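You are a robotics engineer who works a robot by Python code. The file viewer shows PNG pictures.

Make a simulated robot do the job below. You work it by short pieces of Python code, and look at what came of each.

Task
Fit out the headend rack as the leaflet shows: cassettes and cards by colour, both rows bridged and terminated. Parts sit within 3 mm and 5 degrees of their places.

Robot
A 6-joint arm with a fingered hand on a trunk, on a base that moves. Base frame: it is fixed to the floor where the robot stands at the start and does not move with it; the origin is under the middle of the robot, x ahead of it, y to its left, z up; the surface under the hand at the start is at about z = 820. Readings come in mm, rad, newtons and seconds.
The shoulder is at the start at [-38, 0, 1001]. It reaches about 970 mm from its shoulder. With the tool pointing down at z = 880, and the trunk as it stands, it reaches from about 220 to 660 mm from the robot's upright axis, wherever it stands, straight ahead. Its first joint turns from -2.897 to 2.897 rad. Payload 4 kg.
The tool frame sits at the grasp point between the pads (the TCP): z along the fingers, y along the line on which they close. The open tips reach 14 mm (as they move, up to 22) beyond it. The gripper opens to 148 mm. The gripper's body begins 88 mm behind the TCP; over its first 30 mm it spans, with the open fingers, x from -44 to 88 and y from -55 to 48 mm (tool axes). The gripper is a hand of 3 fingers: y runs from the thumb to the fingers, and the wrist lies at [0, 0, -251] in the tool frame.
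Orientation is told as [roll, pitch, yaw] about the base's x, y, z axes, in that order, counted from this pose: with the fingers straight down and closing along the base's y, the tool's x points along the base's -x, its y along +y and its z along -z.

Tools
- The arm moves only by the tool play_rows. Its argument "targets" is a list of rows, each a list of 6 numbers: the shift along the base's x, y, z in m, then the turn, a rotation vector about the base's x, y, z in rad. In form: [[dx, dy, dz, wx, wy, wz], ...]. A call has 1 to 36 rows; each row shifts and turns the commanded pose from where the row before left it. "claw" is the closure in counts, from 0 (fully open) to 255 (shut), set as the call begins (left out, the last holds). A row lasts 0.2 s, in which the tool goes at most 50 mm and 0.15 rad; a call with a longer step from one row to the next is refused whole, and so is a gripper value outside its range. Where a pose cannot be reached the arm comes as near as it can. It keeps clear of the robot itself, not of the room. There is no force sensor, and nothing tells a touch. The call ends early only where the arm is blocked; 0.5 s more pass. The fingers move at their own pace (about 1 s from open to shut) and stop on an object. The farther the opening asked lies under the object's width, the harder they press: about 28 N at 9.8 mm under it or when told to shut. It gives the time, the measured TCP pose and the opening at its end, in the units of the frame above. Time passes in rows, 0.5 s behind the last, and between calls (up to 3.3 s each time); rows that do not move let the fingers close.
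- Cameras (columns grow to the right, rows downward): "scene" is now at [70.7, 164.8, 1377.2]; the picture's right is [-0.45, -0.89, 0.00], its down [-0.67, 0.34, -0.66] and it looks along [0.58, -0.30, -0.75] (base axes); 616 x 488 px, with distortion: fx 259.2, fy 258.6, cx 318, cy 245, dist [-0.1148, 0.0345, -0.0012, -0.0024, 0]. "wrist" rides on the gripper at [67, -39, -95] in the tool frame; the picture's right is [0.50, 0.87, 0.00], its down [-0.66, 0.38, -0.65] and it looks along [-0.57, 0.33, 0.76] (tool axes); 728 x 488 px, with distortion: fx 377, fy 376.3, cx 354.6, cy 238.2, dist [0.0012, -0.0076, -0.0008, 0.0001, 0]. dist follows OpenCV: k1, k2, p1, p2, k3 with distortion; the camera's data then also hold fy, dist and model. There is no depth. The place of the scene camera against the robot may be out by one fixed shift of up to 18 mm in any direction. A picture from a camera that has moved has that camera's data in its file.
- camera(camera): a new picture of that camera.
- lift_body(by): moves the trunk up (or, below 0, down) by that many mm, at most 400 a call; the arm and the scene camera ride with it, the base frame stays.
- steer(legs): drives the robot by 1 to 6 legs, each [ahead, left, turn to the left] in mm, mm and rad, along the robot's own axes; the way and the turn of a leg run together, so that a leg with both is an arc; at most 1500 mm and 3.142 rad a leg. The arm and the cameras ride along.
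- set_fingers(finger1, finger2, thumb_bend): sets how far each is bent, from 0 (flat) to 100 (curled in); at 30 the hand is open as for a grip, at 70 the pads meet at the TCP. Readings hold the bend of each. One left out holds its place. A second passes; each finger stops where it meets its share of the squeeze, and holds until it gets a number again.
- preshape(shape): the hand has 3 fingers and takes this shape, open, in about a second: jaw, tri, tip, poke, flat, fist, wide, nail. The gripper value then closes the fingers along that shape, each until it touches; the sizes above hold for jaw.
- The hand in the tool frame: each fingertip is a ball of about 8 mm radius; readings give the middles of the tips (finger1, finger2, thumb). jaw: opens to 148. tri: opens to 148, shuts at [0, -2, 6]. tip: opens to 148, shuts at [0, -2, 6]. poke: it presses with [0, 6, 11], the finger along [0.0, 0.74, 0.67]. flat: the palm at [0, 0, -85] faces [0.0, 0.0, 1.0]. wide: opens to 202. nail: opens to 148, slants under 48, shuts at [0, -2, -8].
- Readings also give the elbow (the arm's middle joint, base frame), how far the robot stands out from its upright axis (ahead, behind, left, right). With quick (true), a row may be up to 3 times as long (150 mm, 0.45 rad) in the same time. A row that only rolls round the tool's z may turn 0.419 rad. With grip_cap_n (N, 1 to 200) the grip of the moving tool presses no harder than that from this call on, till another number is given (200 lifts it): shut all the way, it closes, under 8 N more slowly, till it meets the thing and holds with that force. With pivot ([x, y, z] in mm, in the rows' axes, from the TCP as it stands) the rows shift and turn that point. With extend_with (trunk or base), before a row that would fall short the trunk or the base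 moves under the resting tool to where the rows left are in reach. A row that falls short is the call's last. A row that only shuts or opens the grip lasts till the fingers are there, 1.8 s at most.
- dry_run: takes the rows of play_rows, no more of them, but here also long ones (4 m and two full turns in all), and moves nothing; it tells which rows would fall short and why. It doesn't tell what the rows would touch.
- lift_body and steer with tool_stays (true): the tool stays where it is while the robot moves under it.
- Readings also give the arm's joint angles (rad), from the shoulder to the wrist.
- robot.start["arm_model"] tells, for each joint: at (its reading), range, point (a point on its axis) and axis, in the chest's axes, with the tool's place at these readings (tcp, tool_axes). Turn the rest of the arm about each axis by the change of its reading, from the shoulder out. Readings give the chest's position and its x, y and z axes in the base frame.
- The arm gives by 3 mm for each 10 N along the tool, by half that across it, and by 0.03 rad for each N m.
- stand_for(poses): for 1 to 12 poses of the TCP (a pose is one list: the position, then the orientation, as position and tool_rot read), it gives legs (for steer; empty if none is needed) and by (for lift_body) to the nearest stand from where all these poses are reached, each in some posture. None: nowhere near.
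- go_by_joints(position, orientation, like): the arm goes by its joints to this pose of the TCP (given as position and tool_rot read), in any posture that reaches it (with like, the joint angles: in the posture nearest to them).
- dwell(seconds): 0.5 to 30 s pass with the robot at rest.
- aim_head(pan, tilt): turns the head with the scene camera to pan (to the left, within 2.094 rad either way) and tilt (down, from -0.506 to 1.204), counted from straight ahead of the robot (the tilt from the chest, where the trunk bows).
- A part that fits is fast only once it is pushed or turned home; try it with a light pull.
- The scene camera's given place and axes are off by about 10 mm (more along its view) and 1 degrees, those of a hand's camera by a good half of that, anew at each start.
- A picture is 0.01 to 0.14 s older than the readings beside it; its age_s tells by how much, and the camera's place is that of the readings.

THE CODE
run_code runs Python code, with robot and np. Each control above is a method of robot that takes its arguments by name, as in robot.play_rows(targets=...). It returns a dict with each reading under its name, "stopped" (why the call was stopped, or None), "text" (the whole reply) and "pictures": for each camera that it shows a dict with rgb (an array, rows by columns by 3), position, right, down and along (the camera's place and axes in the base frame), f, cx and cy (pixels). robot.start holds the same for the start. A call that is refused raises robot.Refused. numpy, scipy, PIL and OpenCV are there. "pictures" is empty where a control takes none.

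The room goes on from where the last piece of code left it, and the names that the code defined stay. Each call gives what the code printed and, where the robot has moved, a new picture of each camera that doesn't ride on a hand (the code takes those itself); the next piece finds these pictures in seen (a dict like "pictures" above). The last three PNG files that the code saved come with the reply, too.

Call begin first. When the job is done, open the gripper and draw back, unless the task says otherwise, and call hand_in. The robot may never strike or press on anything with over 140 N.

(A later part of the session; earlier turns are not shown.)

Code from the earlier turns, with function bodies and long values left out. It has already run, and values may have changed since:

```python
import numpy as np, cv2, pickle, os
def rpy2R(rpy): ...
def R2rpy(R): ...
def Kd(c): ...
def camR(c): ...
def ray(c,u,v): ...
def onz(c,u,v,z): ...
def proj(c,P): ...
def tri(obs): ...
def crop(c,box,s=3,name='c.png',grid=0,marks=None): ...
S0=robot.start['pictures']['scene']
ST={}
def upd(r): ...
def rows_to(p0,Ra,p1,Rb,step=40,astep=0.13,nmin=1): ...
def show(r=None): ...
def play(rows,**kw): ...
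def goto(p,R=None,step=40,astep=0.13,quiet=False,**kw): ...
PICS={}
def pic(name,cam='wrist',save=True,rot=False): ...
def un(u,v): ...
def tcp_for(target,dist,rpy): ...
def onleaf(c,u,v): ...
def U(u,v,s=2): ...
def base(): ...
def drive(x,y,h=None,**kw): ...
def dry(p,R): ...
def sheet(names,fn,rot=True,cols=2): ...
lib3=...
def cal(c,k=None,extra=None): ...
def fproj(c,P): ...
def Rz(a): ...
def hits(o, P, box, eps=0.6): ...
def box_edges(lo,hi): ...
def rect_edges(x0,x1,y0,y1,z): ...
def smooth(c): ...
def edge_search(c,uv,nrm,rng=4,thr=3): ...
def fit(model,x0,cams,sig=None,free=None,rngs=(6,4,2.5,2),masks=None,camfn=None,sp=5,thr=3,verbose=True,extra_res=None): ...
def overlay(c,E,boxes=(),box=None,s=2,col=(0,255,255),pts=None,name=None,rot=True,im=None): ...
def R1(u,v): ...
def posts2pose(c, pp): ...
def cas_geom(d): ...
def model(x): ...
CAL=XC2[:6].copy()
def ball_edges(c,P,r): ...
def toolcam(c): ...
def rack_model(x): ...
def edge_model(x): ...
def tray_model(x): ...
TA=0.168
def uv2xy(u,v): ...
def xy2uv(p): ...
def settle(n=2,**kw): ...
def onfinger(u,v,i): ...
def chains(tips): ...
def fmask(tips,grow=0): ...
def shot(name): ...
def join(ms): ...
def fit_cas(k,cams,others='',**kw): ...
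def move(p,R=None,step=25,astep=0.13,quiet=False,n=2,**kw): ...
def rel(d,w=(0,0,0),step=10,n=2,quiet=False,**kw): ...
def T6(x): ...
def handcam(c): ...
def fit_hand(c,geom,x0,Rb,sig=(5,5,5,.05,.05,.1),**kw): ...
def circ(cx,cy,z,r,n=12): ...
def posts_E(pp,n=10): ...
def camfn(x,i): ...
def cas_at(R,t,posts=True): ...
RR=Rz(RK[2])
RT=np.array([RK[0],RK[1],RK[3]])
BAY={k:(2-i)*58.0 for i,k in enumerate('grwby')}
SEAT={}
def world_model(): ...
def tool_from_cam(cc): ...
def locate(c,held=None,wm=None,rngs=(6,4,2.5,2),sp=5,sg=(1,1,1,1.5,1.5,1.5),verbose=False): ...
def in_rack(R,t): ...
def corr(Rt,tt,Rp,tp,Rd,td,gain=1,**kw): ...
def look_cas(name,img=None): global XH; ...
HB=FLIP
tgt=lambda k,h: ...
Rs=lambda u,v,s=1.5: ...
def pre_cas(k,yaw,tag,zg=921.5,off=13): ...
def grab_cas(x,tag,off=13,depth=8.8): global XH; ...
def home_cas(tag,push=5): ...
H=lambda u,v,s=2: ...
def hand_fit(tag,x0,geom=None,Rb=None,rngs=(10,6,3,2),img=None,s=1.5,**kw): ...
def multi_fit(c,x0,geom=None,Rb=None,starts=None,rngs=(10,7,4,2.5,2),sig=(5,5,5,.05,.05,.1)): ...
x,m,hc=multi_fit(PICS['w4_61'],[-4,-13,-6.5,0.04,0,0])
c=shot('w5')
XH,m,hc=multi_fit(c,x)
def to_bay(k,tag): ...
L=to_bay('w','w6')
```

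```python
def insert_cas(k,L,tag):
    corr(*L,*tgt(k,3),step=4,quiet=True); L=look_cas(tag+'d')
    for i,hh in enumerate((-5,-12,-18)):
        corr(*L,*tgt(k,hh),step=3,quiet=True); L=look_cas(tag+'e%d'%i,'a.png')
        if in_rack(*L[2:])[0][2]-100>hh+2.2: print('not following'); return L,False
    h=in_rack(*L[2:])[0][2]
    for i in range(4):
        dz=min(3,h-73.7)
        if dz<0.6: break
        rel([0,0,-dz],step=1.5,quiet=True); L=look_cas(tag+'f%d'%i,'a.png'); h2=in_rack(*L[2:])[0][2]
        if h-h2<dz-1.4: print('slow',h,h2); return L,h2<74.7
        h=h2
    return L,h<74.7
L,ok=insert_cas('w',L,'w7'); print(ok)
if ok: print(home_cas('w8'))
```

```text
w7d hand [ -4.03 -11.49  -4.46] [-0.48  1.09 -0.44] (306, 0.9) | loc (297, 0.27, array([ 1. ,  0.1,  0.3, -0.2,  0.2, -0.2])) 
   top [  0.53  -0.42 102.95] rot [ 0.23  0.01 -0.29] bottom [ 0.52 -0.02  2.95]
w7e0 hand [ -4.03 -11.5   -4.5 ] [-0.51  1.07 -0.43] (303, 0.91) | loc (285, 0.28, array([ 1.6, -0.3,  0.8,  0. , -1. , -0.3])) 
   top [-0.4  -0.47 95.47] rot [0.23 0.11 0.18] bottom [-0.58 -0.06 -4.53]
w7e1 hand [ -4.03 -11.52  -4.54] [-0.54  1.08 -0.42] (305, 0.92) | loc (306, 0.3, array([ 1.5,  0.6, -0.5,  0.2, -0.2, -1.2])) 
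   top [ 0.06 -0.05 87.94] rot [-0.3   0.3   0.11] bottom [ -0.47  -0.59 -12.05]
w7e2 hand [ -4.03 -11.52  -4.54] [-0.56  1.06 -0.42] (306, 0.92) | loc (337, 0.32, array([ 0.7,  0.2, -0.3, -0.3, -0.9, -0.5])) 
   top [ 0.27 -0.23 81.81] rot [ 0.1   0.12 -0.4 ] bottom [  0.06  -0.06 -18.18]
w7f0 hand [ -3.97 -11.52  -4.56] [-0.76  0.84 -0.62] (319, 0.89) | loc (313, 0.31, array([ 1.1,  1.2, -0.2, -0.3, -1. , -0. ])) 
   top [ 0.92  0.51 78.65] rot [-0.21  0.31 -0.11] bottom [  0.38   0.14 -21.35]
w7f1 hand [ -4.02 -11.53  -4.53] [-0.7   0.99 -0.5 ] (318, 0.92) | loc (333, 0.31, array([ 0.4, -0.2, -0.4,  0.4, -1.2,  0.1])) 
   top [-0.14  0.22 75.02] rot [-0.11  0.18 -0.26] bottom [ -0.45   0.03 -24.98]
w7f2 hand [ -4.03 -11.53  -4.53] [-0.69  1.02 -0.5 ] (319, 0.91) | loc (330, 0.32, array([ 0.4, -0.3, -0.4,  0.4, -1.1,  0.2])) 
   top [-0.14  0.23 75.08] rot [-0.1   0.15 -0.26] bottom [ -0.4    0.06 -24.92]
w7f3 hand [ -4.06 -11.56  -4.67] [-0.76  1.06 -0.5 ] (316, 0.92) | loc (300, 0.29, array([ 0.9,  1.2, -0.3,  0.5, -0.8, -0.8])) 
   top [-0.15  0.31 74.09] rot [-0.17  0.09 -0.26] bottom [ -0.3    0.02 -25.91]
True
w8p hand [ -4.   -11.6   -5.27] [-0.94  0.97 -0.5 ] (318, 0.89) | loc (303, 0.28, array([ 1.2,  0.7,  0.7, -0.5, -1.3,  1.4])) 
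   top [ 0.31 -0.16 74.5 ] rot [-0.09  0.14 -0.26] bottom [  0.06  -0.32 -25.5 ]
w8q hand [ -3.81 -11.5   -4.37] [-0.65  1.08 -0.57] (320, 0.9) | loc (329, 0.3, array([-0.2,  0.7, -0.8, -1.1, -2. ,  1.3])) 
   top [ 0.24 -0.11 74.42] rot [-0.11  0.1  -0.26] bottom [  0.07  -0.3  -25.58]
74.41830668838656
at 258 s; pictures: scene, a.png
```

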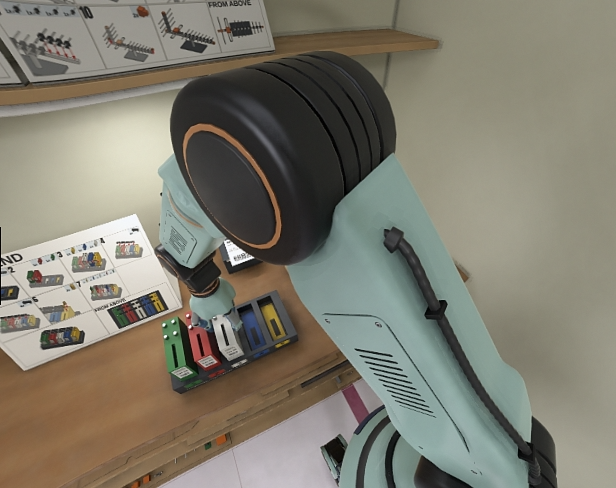

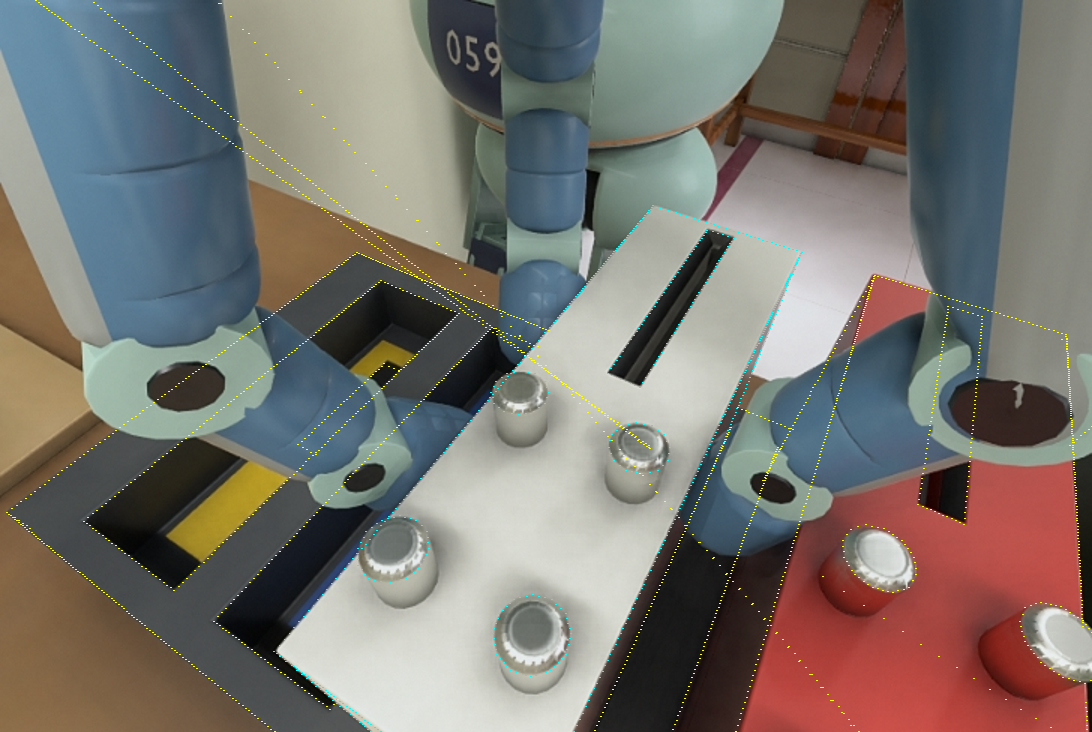

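```python
lib3=lib3.replace('r2=x*x+y*y','r2=np.minimum(x*x+y*y,2.5)'); open('lib3.py','w').write(lib3); _c=CAL.copy(); exec(lib3); CAL=_c
def release_cas(k):
    r=upd(robot.set_fingers(finger1=52,finger2=52,thumb_bend=55)); print(r['fingertips'],r['bend'])
    rel([0,0,26],step=6); SEAT[k]=(RR,RT+RR@[0,BAY[k],74])
    rel([0,0,45],step=25,claw=0)
    c=shot('after_'+k); cc,Rt,tt=locate(c); print(locate.info); overlay(cc,*world_model(),s=1.5,name='a.png')
release_cas('w')
move([520,-100,1020],[0,0,-1.6],step=40)
print(ST['r']['text'])
yb=1.787-np.pi; Pb=np.r_[782.9,-301.3,0]+Rz(yb)@[0,19,0]; print(Pb,xy2uv(Pb))
yy=-2.937+np.pi; Py=np.r_[773,-444.6,0]+Rz(yy)@[0,19,0]; print(Py,xy2uv(Py))
print(robot.stand_for(poses=[[Pb[0],Pb[1],922,0,0,yb],[Pb[0],Pb[1],980,0,0,yb]])['text'])
print(robot.stand_for(poses=[[Py[0],Py[1],922,0,0,yy],[Py[0],Py[1],1000,0,0,yy]])['text'])
```

```text
[[32.5, 21.9, 7.1], [-31.4, 23.5, 7.9], [0.2, -38.0, 10.7]] [53.0, 53.0, 58.0]
t 261.4 p [440.5, 106.0, 964.8] rot [-0.011, -0.019, -2.978] w 51.7 bend [52.0, 52.0, 55.0] q [-0.501, 0.504, 0.0, 1.827, -0.037, 0.74, 2.11]
t 262.5 p [440.6, 106.5, 1010.1] rot [-0.013, -0.019, -2.978] w 146.8 bend [30.0, 30.0, 31.0] q [-0.504, 0.426, 0.0, 1.799, -0.035, 0.845, 2.108]
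(743, 0.24, array([ 2.2,  0.9,  0.6, -1.1,  0.2,  0.6]))
t 265.2 p [518.8, -100.6, 1018.9] rot [0.002, 0.009, -1.596] w 146.6 bend [30.0, 30.0, 30.0] q [-0.04, 0.353, 0.0, 1.876, 0.005, 0.819, 0.234]
time_s: 265.2
position: [518.8, -100.6, 1018.9]
tool_rot: [0.002, 0.009, -1.596]
width: 146.6
shape: jaw
bend: [30.0, 30.0, 30.0]
fingertips: [[71.3, 40.2, 5.3], [-70.5, 41.2, 6.3], [0.3, -82.1, 5.8]]
joint angles: [-0.04, 0.353, 0.0, 1.876, 0.005, 0.819, 0.234]
elbow: [247.4, -163.1, 1476.9]
joints allow a turn about the tool's z of: [2.618, -3.142]
trunk travel left (down, up): [-303.0, 14.0]
robot x, y, heading: [70.8, -203.2, 0.176]
stands out: [528.0, 260.0, 358.0, 260.0]
chest position: [26.0, -208.0, 1158.2]
chest axes: [[0.9806, 0.1721, -0.0934], [-0.1729, 0.9849, -0.0002], [0.0919, 0.0164, 0.9956]]
head pan, tilt: [-0.469, 0.853]
[ 801.46 -297.22    0.  ] [ 446.22 -155.02]
[ 769.14 -426.      0.  ] [ 392.82 -276.57]
legs: None
by: None
legs: [[0.0, -225.0, 0.0]]
by: 0.0
at 265 s; pictures: scene, a.png
```

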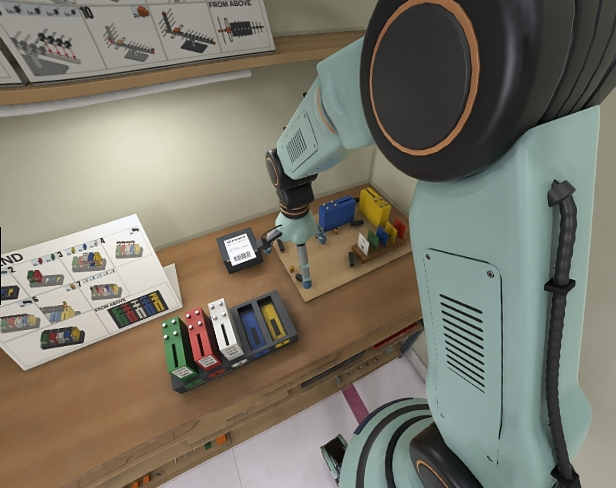

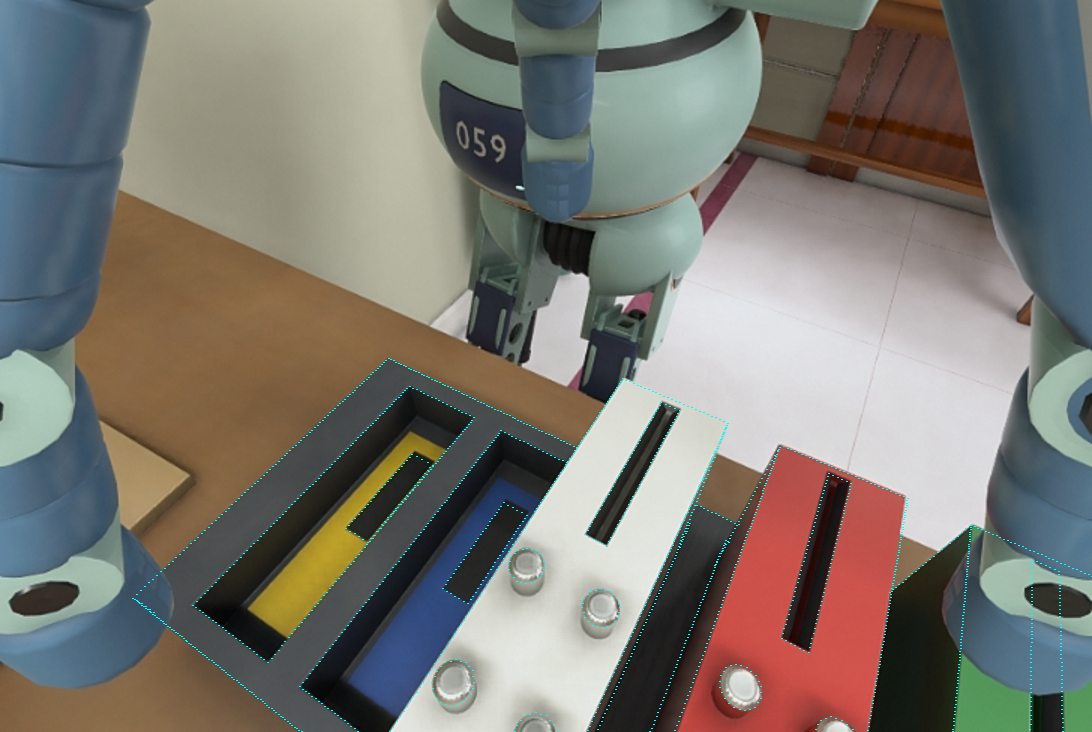

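```python
c=PICS['h1']
for uv in [(1070-616,270),(1110-616,300),(1160-616,313),(1228-616,316),(1190-616,343)]:
    P=onz(c,*uv,0); print(uv,P,xy2uv(P))
for uv in [(420,315),(497,385)]: P=onz(S0,*uv,0); print('wall',xy2uv(P))
robot.aim_head(pan=-1.9,tilt=0.9); c=pic('h5','scene',save=False); crop(c,(0,0,616,488),1.5,'a.png',grid=50)
robot.aim_head(pan=-0.471,tilt=0.855);
```

```text
(454, 270) [-506.41 -816.22    0.  ] [-930.01 -448.02]
(494, 300) [-759.11 -701.38    0.  ] [-1159.96  -292.54]
(544, 313) [-1056.11  -722.66     0.  ] [-1456.33  -263.86]
(612, 316) [-1446.07  -846.76     0.  ] [-1861.56  -321.01]
(574, 343) [-1207.2   -598.38     0.  ] [-1584.52  -116.07]
wall [ -27.29 -445.55]
wall [-535.92 -458.31]
at 269 s; pictures: scene, a.png
```

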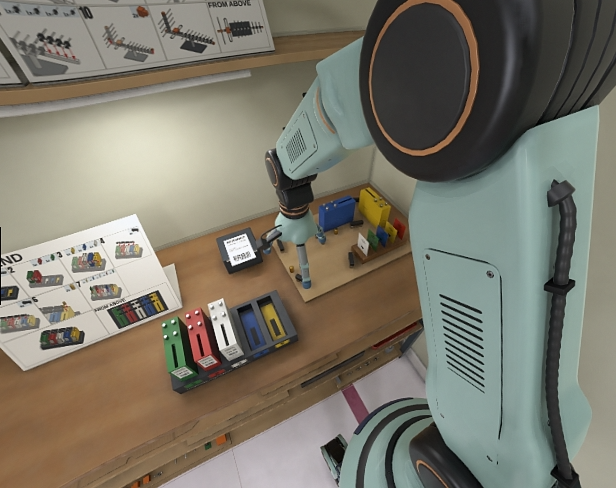

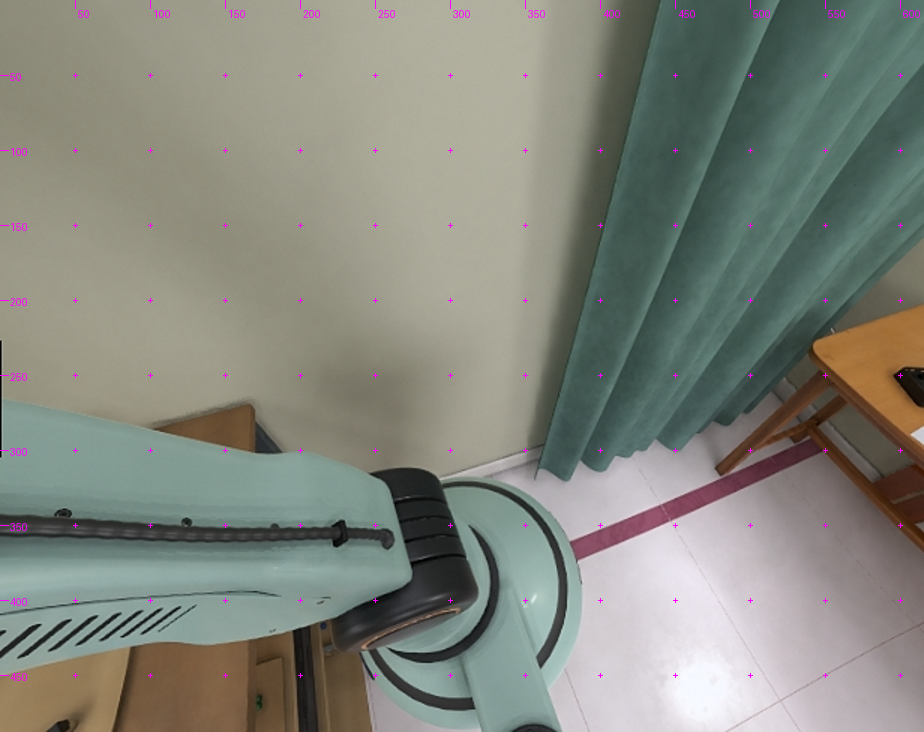

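```python
drive(*uv2xy(-290,-30),tool_stays=True); show()
r=upd(robot.steer(legs=[[0,0,float(TA+np.pi/2-base()[2])]],tool_stays=True)); show(); print(r['robot x, y, heading'],r['stands out'])
move([540,-280,1020],[0,0,-1.354],step=40)
drive(*uv2xy(-275,-140),tool_stays=True); print(xy2uv(base()))
print(ST['r']['text'])
```

```text
base [55.6, -294.8, 0.177] stands [559.0, 260.0, 358.0, 260.0]
t 271.5 p [518.5, -100.8, 1020.6] rot [0.002, 0.008, -1.598] w 146.6 bend [30.0, 30.0, 30.0] q [-0.216, 0.449, 0.0, 1.712, -0.019, 0.887, 0.428]
t 284.1 p [522.3, -109.9, 1019.1] rot [-0.003, 0.01, -1.618] w 146.6 bend [30.0, 30.0, 30.0] q [1.344, 0.496, 0.0, 1.749, 0.133, 0.876, 0.337]
[53.6, -294.9, 1.717] [260.0, 260.0, 358.0, 559.0]
t 285.6 p [540.1, -282.5, 1019.3] rot [0.003, -0.001, -1.353] w 146.6 bend [30.0, 30.0, 30.0] q [1.686, 0.48, 0.0, 1.833, 0.124, 0.841, -0.271]
base [87.7, -400.8, 1.713] stands [260.0, 260.0, 358.0, 524.0]
[-274.81 -137.79]
time_s: 288.6
position: [538.7, -284.4, 1018.4]
tool_rot: [0.004, -0.002, -1.359]
width: 146.6
shape: jaw
bend: [30.0, 30.0, 30.0]
fingertips: [[71.3, 40.2, 5.3], [-70.5, 41.2, 6.3], [0.3, -82.1, 5.8]]
joint angles: [1.452, 0.424, 0.0, 1.892, 0.126, 0.815, -0.037]
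elbow: [265.6, -334.0, 1477.1]
trunk travel left (down, up): [-303.0, 14.0]
robot x, y, heading: [87.7, -400.8, 1.713]
stands out: [260.0, 260.0, 358.0, 524.0]
chest position: [92.1, -445.5, 1159.1]
chest axes: [[-0.141, 0.9856, -0.0937], [-0.9899, -0.1416, -0.0001], [-0.0134, 0.0928, 0.9956]]
head pan, tilt: [-0.469, 0.853]
at 289 s; pictures: scene
```

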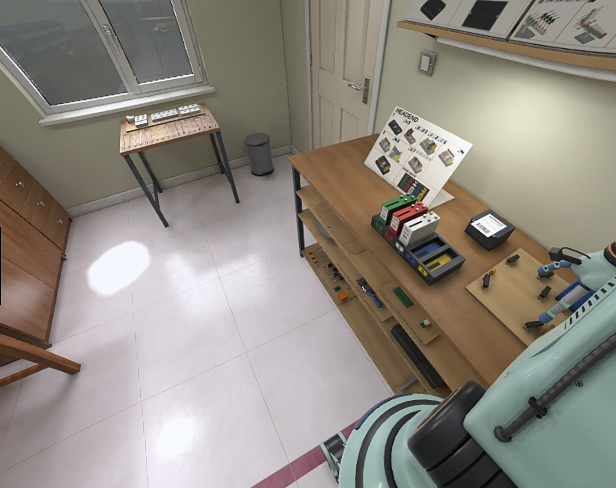

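```python
drive(*uv2xy(-259,-138)); print(xy2uv(base()))
robot.aim_head(pan=-1.5,tilt=0.7)
for z in (1000,960,922): print(z,dry([Pb[0],Pb[1],z],[0,0,yb]))
```

```text
base [100.2, -401.8, 1.714] stands [260.0, 260.0, 357.0, 525.0]
[-262.65 -140.86]
1000 every row is in reach
fingertips at the last pose, as now bent (base frame): [[825.0, -219.0, 995.0], [856.0, -358.0, 995.0], [720.0, -315.0, 995.0]]
960 every row is in reach
fingertips at the last pose, as now bent (base frame): [[825.0, -219.0, 956.0], [856.0, -358.0, 956.0], [720.0, -315.0, 956.0]]
922 every row is in reach
fingertips at the last pose, as now bent (base frame): [[825.0, -219.0, 917.0], [856.0, -358.0, 917.0], [720.0, -315.0, 917.0]]
at 292 s; pictures: scene
```

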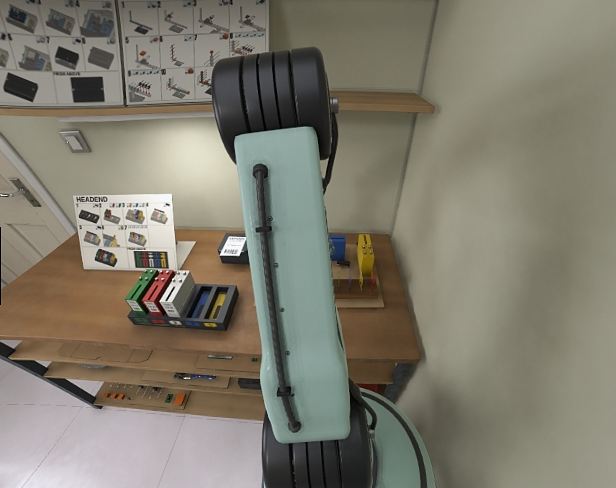

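```python
move([700,-305,990],[0,0,yb],step=30)
move([790,-299,985],[0,0,yb],step=15); c=shot('b0'); crop(c,(0,0,728,488),1.5,None).rotate(180).save('b.png')
r=upd(robot.set_fingers(finger1=63,finger2=63,thumb_bend=47)); settle(3); print(ST['r']['fingertips'])
x,m=fit_cas('b',[c],'y'); print(x,x[2]); 
P=np.r_[x[:2],958]+Rz(yb)@[0,19.3,0]
move(P,[0,0,yb],step=10); settle(4)
x=hand_fit('b1',[0,-19.3,27.7,0,0,0],img='a.png')
```

```text
t 293.1 p [698.1, -304.5, 992.3] rot [0.002, -0.002, -1.359] w 146.6 bend [30.0, 30.0, 30.0] q [1.545, 0.78, 0.0, 1.351, 0.108, 1.009, -0.101]
t 295.0 p [789.7, -297.8, 984.2] rot [0.001, -0.002, -1.349] w 146.6 bend [30.0, 30.0, 30.0] q [1.559, 1.108, 0.0, 0.726, 0.094, 1.307, -0.093]
[[19.8, 11.5, 6.3], [-18.3, 10.7, 5.5], [0.3, -49.3, 5.6]]
n 228 median |res| 0.15 px, inliers(<1px) 1.00
[ 783.   -300.67    1.78  930.23] 1.7839022898685584
t 298.1 p [802.0, -300.0, 960.6] rot [-0.007, 0.004, -1.354] w 49.1 bend [63.0, 63.0, 47.0] q [1.559, 1.215, 0.0, 0.579, 0.099, 1.354, -0.084]
b1 [  0.73 -19.06  29.32] [ 0.84 -0.27  0.15] 291 0.98 [[19.8, 11.5, 6.3], [-18.3, 10.7, 5.5], [0.3, -49.3, 5.6]] [63.0, 63.0, 47.0]
at 299 s; pictures: scene, b.png, a.png
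```

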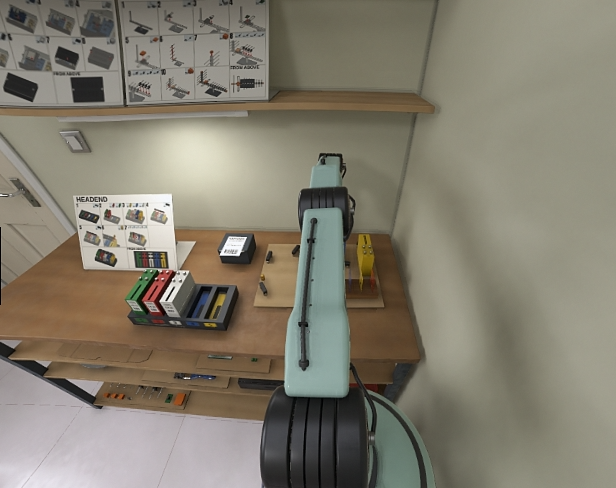

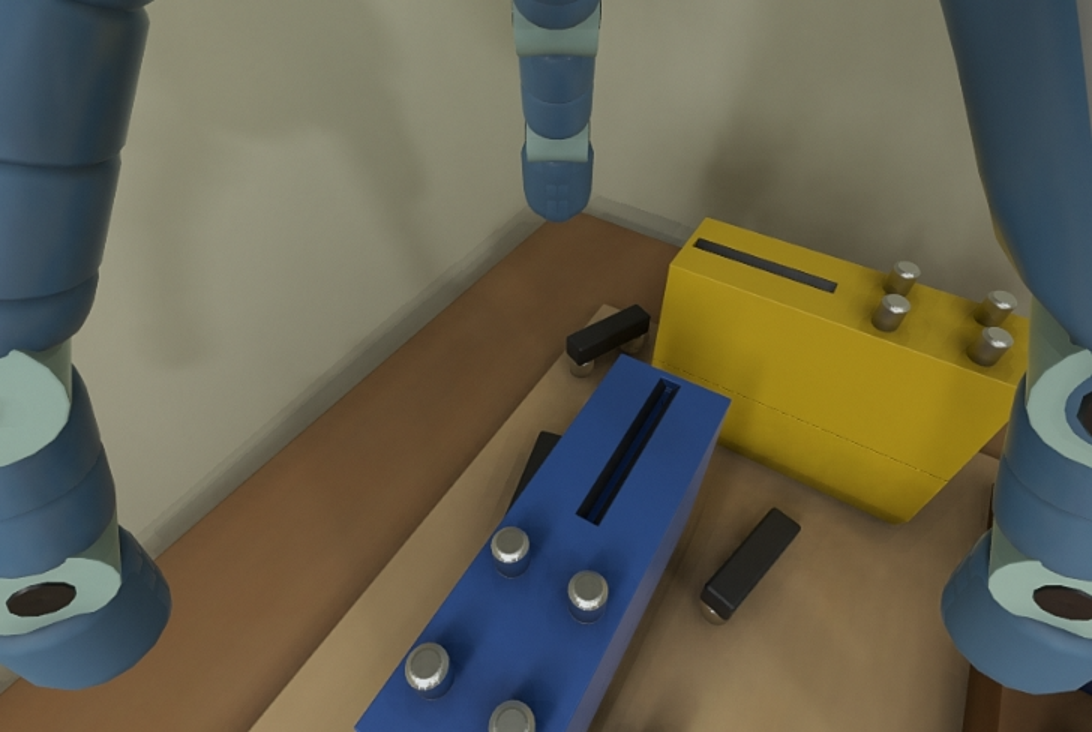

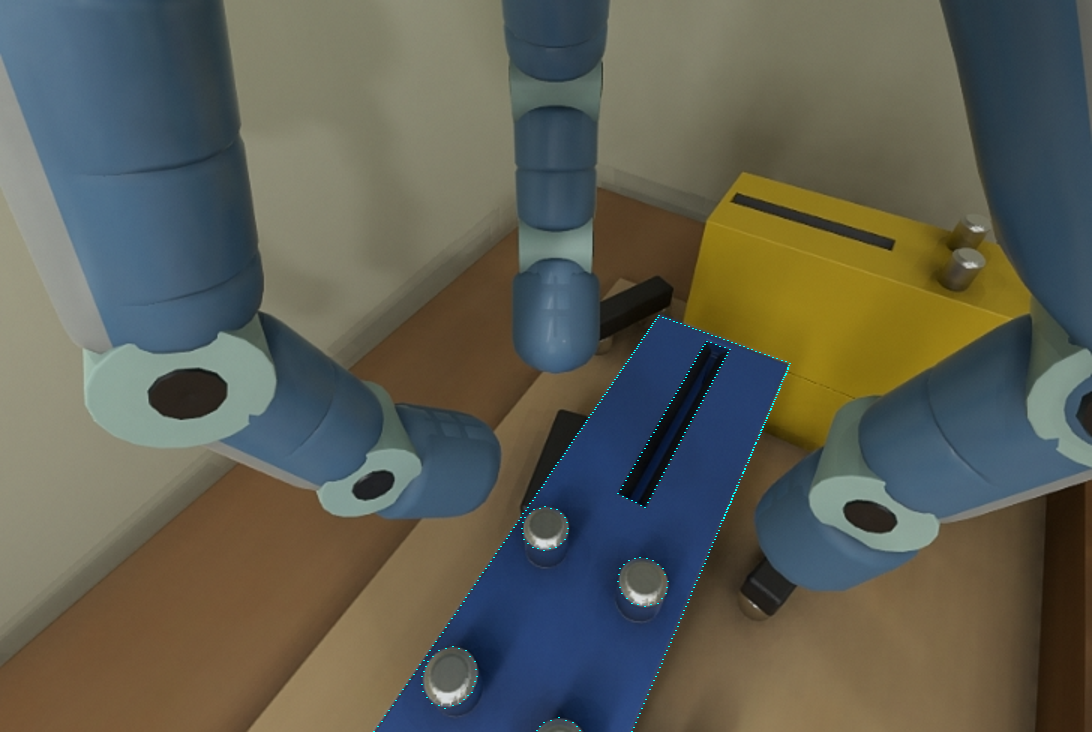

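```python
def grab2(x,tag,X=0,depth=7.5):
    global XH
    rel(ST['R']@(x[:3]-[X,-19.3,-depth]),step=8)
    x=hand_fit(tag+'a',[X,-19.3,-depth,0,0,0])
    if (np.abs(fit.d)<1).mean()<0.85 or len(fit.d)<200: print('bad'); return False
    rel(ST['R']@np.array([0,x[1]+15.5,0]),step=2,quiet=True)
    upd(robot.set_fingers(thumb_bend=54)); upd(robot.set_fingers(thumb_bend=61)); settle(2)
    rel([0,0,12],step=3); c=shot(tag+'b'); XH,m,hc=multi_fit(c,[x[0],-11.5,x[2]+1,0,0,0]); overlay(hc,*m(XH),s=1.5,name='a.png'); return True
grab2(x,'b2')
```

```text
t 300.4 p [802.3, -296.5, 921.9] rot [-0.007, 0.004, -1.354] w 49.1 bend [63.0, 63.0, 47.0] q [1.55, 1.264, 0.0, 0.59, 0.101, 1.295, -0.082]
b2a [ -1.33 -20.58  -8.69] [-0.45 -0.42  0.17] 331 0.97 [[19.8, 11.5, 6.3], [-18.3, 10.7, 5.5], [0.3, -49.3, 5.6]] [63.0, 63.0, 47.0]
t 305.8 p [796.7, -298.5, 934.0] rot [-0.005, 0.005, -1.354] w 38.6 bend [63.0, 63.0, 57.0] q [1.553, 1.21, 0.0, 0.665, 0.101, 1.272, -0.087]
multi 300 304 [ -0.73 -16.82  -7.07] [-4.2  -1.38  0.24] [[17.6, 9.7, 7.0], [-17.9, 10.0, 6.7], [0.1, -40.1, 9.8]]
at 306 s; pictures: scene, a.png
```

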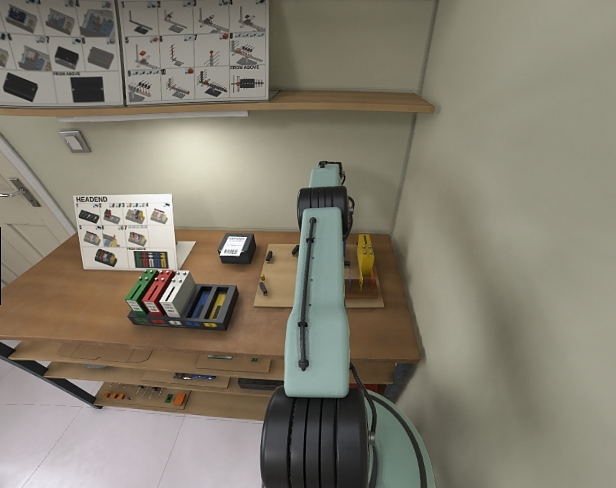

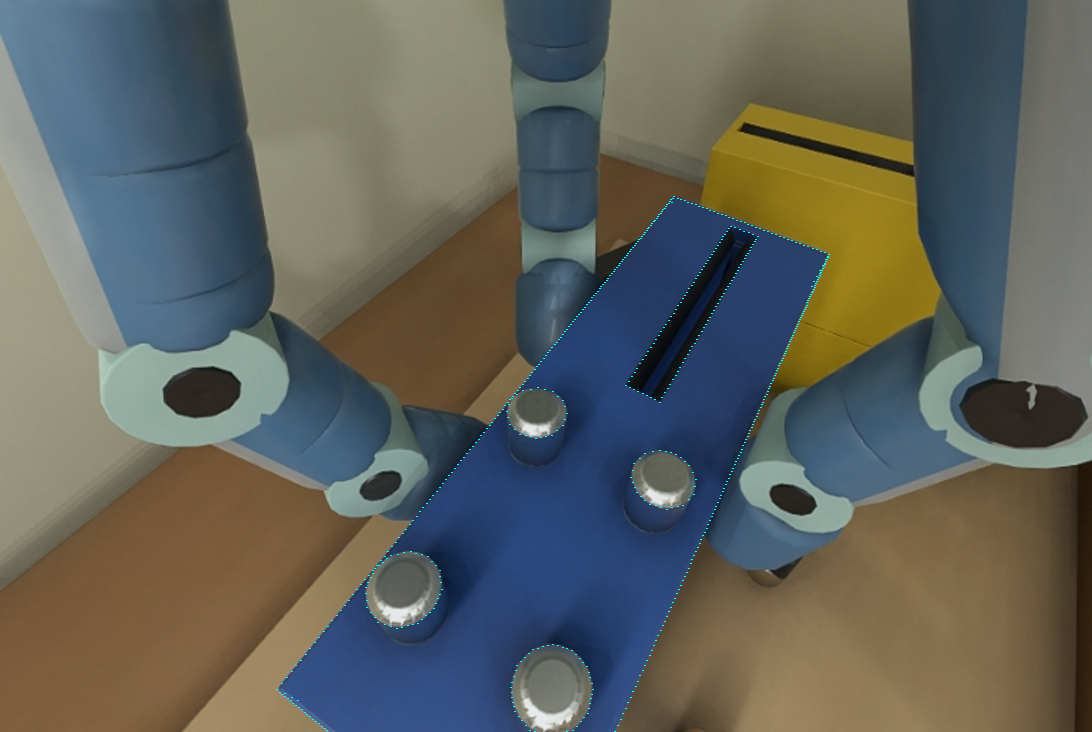

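```python
rel([0,0,50],step=10)
move([740,-270,995],step=12)
move([640,-190,1020],step=20)
move([540,-60,1023],[0,0,-2.2],step=25,astep=0.1)
robot.aim_head(pan=-0.9,tilt=0.8)
L=to_bay('b','b3')
```

```text
t 307.4 p [797.3, -297.9, 983.1] rot [-0.007, 0.004, -1.355] w 38.6 bend [63.0, 63.0, 57.0] q [1.56, 1.161, 0.0, 0.621, 0.099, 1.367, -0.084]
t 309.1 p [741.7, -271.9, 995.6] rot [-0.007, 0.003, -1.354] w 38.6 bend [63.0, 63.0, 57.0] q [1.508, 0.92, 0.0, 1.058, 0.106, 1.166, -0.052]
t 311.1 p [640.6, -186.9, 1019.6] rot [-0.007, 0.003, -1.354] w 38.6 bend [63.0, 63.0, 57.0] q [1.337, 0.67, 0.0, 1.429, 0.112, 1.028, 0.103]
t 313.7 p [538.2, -62.0, 1025.4] rot [0.0, -0.001, -2.203] w 38.6 bend [63.0, 63.0, 57.0] q [1.051, 0.581, 0.0, 1.532, 0.094, 0.984, 1.244]
t 317.2 p [449.4, 43.2, 1009.2] rot [-0.072, 0.022, -2.961] w 38.6 bend [63.0, 63.0, 57.0] q [0.824, 0.578, 0.0, 1.56, 0.141, 0.881, 2.196]
b3a hand [ -0.6  -16.91  -6.88] [-4.02 -1.42  0.29] (304, 0.97) | loc (241, 0.25, array([ 0.2,  0.6, -0.1,  0. , -2.4, -0.8])) 
   top [  0.56 -59.02 148.25] rot [0.19 0.28 0.07] bottom [  0.08 -58.7   48.25]
b3b hand [ -0.6  -16.91  -6.87] [-4.04 -1.43  0.3 ] (302, 0.97) | loc (220, 0.25, array([ 1.4, -0. ,  0.8, -0.4, -1.7,  0.2])) 
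   top [ -0.12 -57.48 119.78] rot [-0.13 -0.37  0.14] bottom [  0.52 -57.7   19.79]
b3c hand [ -0.6  -16.91  -6.88] [-4.14 -1.42  0.3 ] (304, 0.94) | loc (216, 0.22, array([-1. , -0.6,  1.1, -0.6, -1.2,  0.3])) 
   top [ -0.33 -58.38 108.02] rot [ 0.11 -0.05 -0.36] bottom [ -0.25 -58.19   8.02]
at 319 s; pictures: scene, a.png
```

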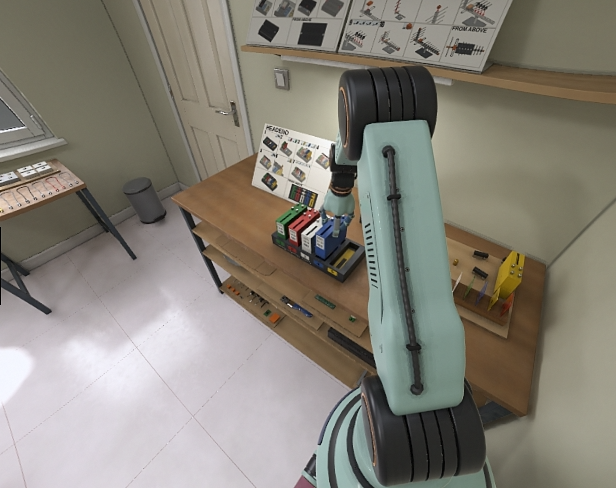

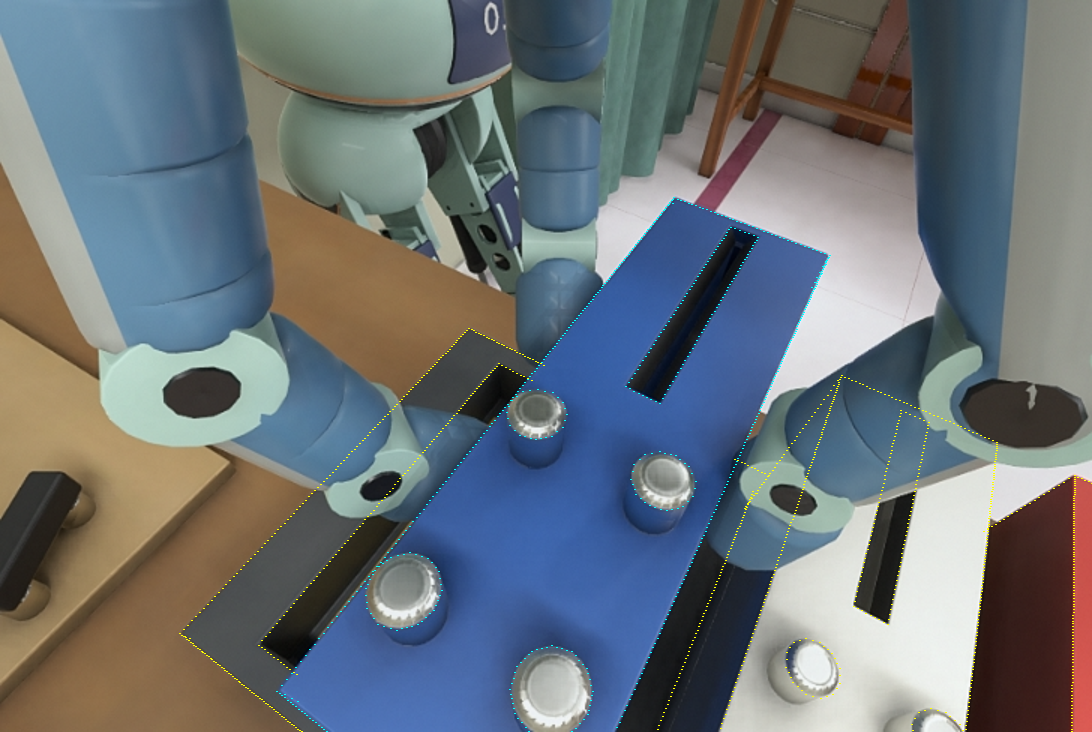

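```python
L,ok=insert_cas('b',L,'b4'); print(ok)
if ok: print(home_cas('b5'))
```

```text
b4d hand [ -0.6  -16.91  -6.87] [-4.1  -1.42  0.3 ] (302, 0.97) | loc (186, 0.23, array([ 1.6,  0.7,  0.2, -1. , -0.1,  0.7])) 
   top [ -0.2  -58.08 102.62] rot [-0.29  0.33  0.15] bottom [ -0.78 -58.59   2.63]
b4e0 hand [ -0.6  -16.91  -6.87] [-4.08 -1.42  0.3 ] (302, 0.96) | loc (184, 0.23, array([ 0.3, -0.3,  0.8, -0.3, -0.3, -0.1])) 
   top [  0.63 -58.56  94.57] rot [-0.1  -0.02  0.16] bottom [  0.67 -58.74  -5.43]
b4e1 hand [ -0.59 -16.91  -6.86] [-4.1  -1.53  0.36] (302, 0.96) | loc (184, 0.23, array([ 0.7, -0.3,  0.4, -0.8, -0.5,  0.6])) 
   top [  0.33 -57.3   88.48] rot [-0.1   0.1   0.13] bottom [  0.16 -57.47 -11.52]
b4e2 hand [ -0.49 -17.01  -6.81] [-4.28 -1.93  0.11] (298, 0.97) | loc (184, 0.25, array([ 0. ,  0.4, -0.2, -1.5, -0.9,  1.1])) 
   top [  0.39 -57.17  81.36] rot [-0.1   0.12 -0.04] bottom [  0.18 -57.35 -18.64]
b4f0 hand [ -0.53 -16.99  -6.84] [-4.18 -1.79  0.26] (299, 0.97) | loc (179, 0.26, array([-0.4,  0.4,  1.4, -1.6, -1.9,  0.7])) 
   top [ -0.29 -57.57  79.35] rot [-0.   -0.1  -0.26] bottom [ -0.12 -57.58 -20.65]
b4f1 hand [ -0.53 -16.99  -6.82] [-4.22 -1.8   0.19] (297, 0.97) | loc (170, 0.22, array([ 0.7,  0.3,  1. , -0.9,  0.4,  0.6])) 
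   top [  0.04 -57.43  76.24] rot [-0.04  0.   -0.18] bottom [  0.04 -57.5  -23.76]
b4f2 hand [ -0.36 -17.08  -6.91] [-4.19 -2.02  0.17] (296, 0.96) | loc (168, 0.23, array([ 0.3, -0.2,  0.7, -1.2,  0.2,  1.3])) 
   top [ -0.12 -57.72  73.66] rot [ 0.05  0.21 -0.16] bottom [ -0.5  -57.63 -26.34]
True
b5p hand [ -0.54 -17.18  -7.48] [-4.39 -2.01  0.2 ] (300, 0.97) | loc (167, 0.23, array([ 0.6, -0.9, -0.1, -1.5,  0.4,  1. ])) 
   top [ -0.17 -57.94  73.86] rot [-0.02  0.15 -0.16] bottom [ -0.44 -57.97 -26.14]
b5q hand [ -0.56 -16.84  -6.36] [-4.02 -1.95  0.19] (299, 0.96) | loc (171, 0.23, array([ 0.2,  0.1,  0.3, -1.2,  0.2,  1.2])) 
   top [ -0.02 -57.98  74.07] rot [ 0.08  0.24 -0.18] bottom [ -0.44 -57.84 -25.92]
74.07445264567161
at 330 s; pictures: scene, a.png
```

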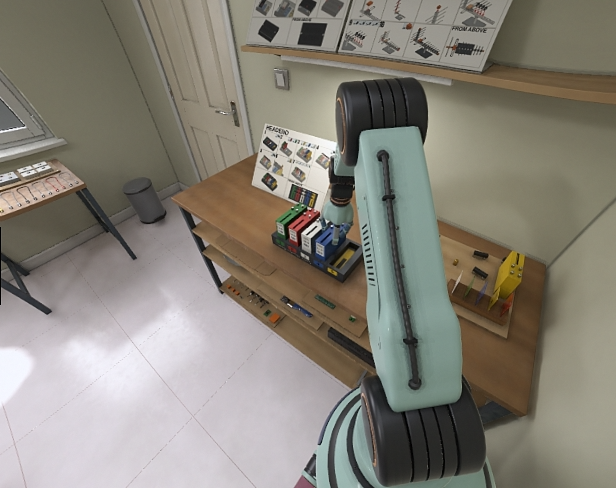

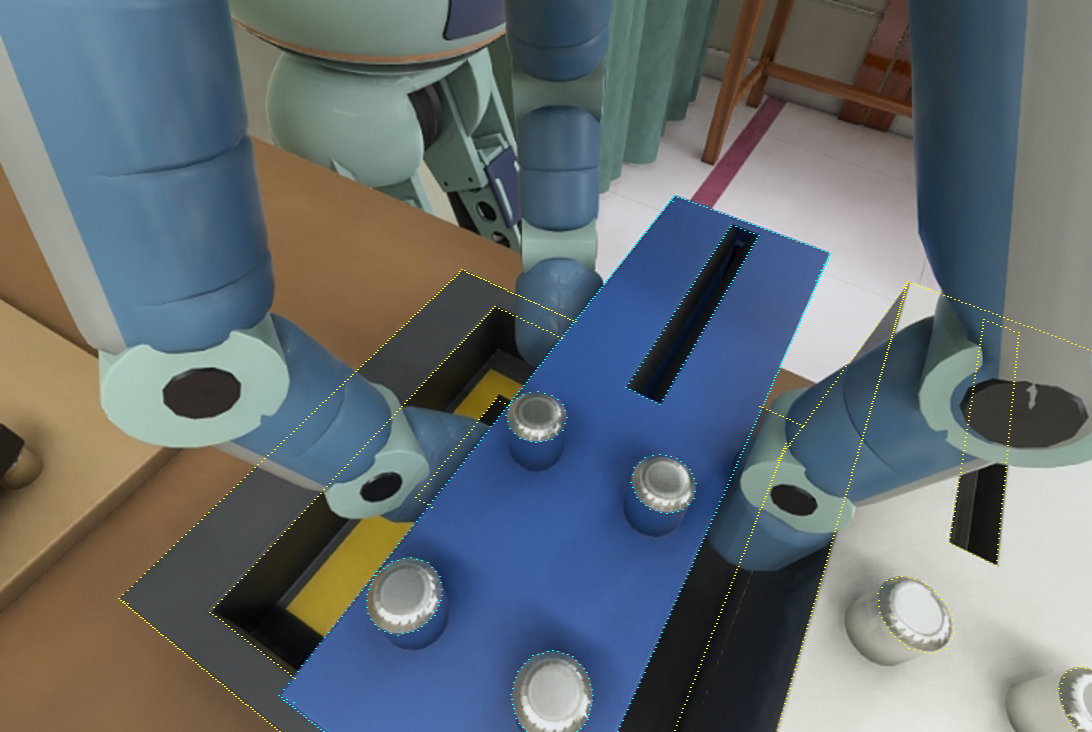

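```python
def tb_for(r): return float(np.interp(r,[8,12,17,23,32,39,48.5,63,82],[70,67.5,65,61.5,57,53.5,48,40.5,30]))
def release_cas(k):
    rt=-ST['r']['fingertips'][2][1]
    r=upd(robot.set_fingers(finger1=52,finger2=52,thumb_bend=tb_for(rt+2.5))); print(r['fingertips'],r['bend'])
    rel([0,0,26],step=6); SEAT[k]=(RR,RT+RR@[0,BAY[k],74])
    rel([0,0,45],step=25,claw=0)
    c=shot('after_'+k); cc,Rt,tt=locate(c); print(locate.info); overlay(cc,*world_model(),s=1.2,name='b.png')
release_cas('b')
move([560,-200,1020],[0,0,-1.4],step=40)
move([680,-400,1000],[0,0,yy],step=30); c=shot('y0')
x,m=fit_cas('y',[c]); print(x,x[2]); yy=x[2]+np.pi
r=upd(robot.set_fingers(finger1=63,finger2=63,thumb_bend=47)); settle(3); print(ST['r']['fingertips'])
P=np.r_[x[:2],958]+Rz(yy)@[0,19.3,0]
move(P+[0,0,20],[0,0,yy],step=20); move(P,[0,0,yy],step=10); settle(4)
x=hand_fit('y1',[0,-19.3,27.7,0,0,0],img='a.png')
```

```text
[[35.1, 20.1, 7.3], [-36.5, 20.1, 6.4], [-0.2, -52.2, 9.0]] [52.0, 52.0, 43.0]
t 332.5 p [449.2, 43.7, 961.6] rot [-0.075, 0.034, -2.967] w 83.1 bend [52.0, 52.0, 38.0] q [0.813, 0.646, 0.0, 1.599, 0.148, 0.763, 2.197]
t 333.5 p [449.0, 45.0, 1005.2] rot [-0.075, 0.034, -2.967] w 147.9 bend [30.0, 30.0, 30.0] q [0.819, 0.578, 0.0, 1.574, 0.136, 0.855, 2.208]
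(614, 0.17, array([ 1. ,  1. , -0.5, -1.1, -0.9, -1.2]))
t 336.6 p [558.9, -200.8, 1021.2] rot [-0.006, -0.002, -1.398] w 147.9 bend [30.0, 30.0, 30.0] q [1.299, 0.482, 0.0, 1.765, 0.117, 0.88, 0.169]
t 339.9 p [681.4, -400.1, 1000.1] rot [0.003, -0.004, 0.2] w 147.9 bend [30.0, 30.0, 30.0] q [1.707, 0.716, 0.0, 1.477, 0.119, 0.963, -1.834]
n 202 median |res| 0.19 px, inliers(<1px) 0.97
[ 774.13 -446.12   -2.94  928.91] -2.940078122220777
[[18.9, 11.1, 6.4], [-17.9, 10.0, 6.2], [-0.4, -50.2, 5.6]]
t 343.5 p [769.2, -426.0, 977.8] rot [0.003, -0.002, 0.2] w 48.9 bend [63.0, 63.0, 47.0] q [1.744, 1.0, 0.0, 0.997, 0.105, 1.162, -1.845]
t 344.4 p [769.7, -428.7, 958.5] rot [0.002, 0.004, 0.21] w 48.9 bend [63.0, 63.0, 47.0] q [1.742, 1.031, 0.0, 0.993, 0.099, 1.14, -1.852]
y1 [ -1.61 -17.49  29.44] [ 0.08 -0.83  0.28] 305 0.95 [[18.9, 11.1, 6.4], [-17.9, 10.0, 6.2], [-0.4, -50.2, 5.6]] [63.0, 63.0, 47.0]
at 345 s; pictures: scene, b.png, a.png
```

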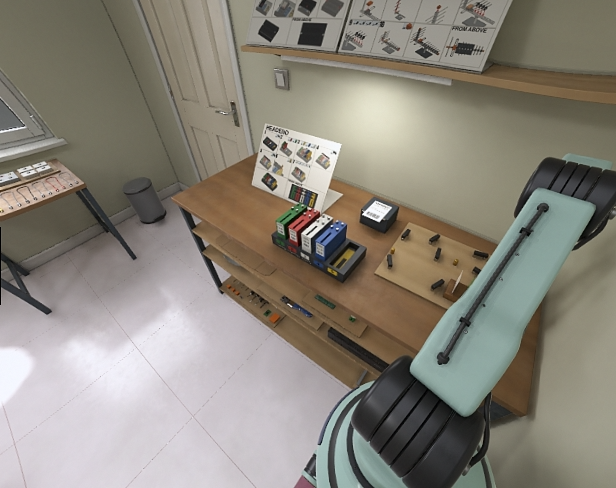

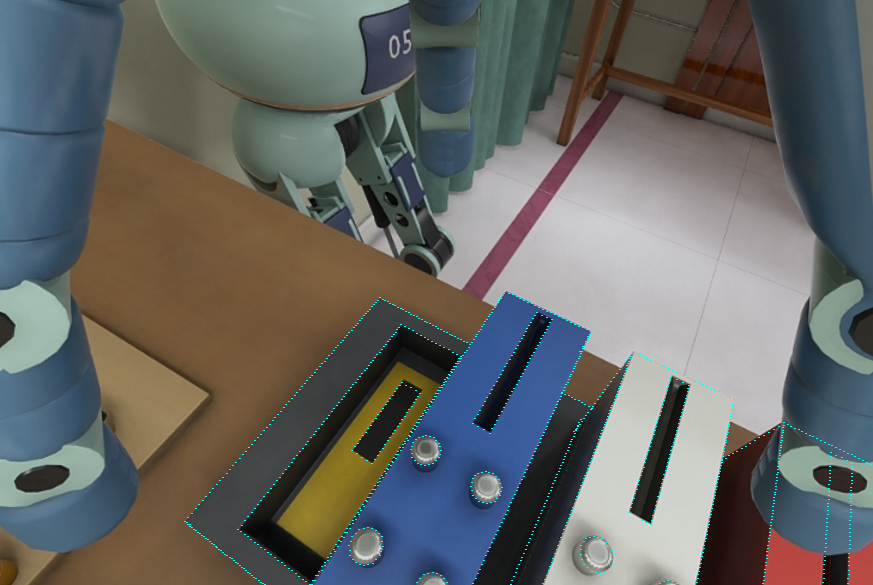

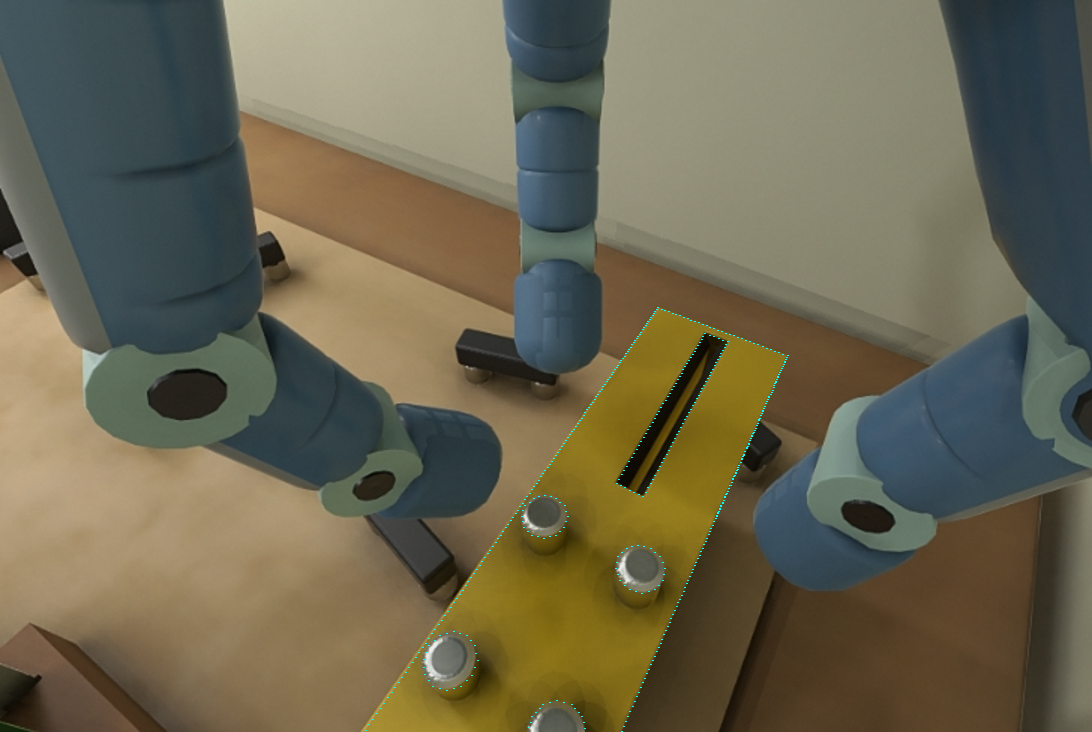

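```python
grab2(x,'y2')
```

```text
t 346.8 p [771.7, -425.5, 921.5] rot [0.0, 0.002, 0.21] w 48.9 bend [63.0, 63.0, 47.0] q [1.731, 1.086, 0.0, 0.997, 0.103, 1.082, -1.848]
y2a [  1.06 -19.86  -8.91] [-0.03 -0.41  0.36] 329 0.92 [[18.9, 11.1, 6.4], [-17.9, 10.0, 6.2], [-0.4, -50.2, 5.6]] [63.0, 63.0, 47.0]
t 352.1 p [772.4, -429.8, 933.5] rot [0.001, 0.006, 0.21] w 39.0 bend [63.0, 63.0, 57.0] q [1.74, 1.073, 0.0, 0.988, 0.103, 1.103, -1.855]
multi 256 298 [  0.95 -17.41  -7.72] [-4.87 -0.2   0.23] [[19.4, 9.0, 4.5], [-17.7, 9.5, 5.1], [-0.1, -39.9, 9.4]]
at 352 s; pictures: scene, a.png
```

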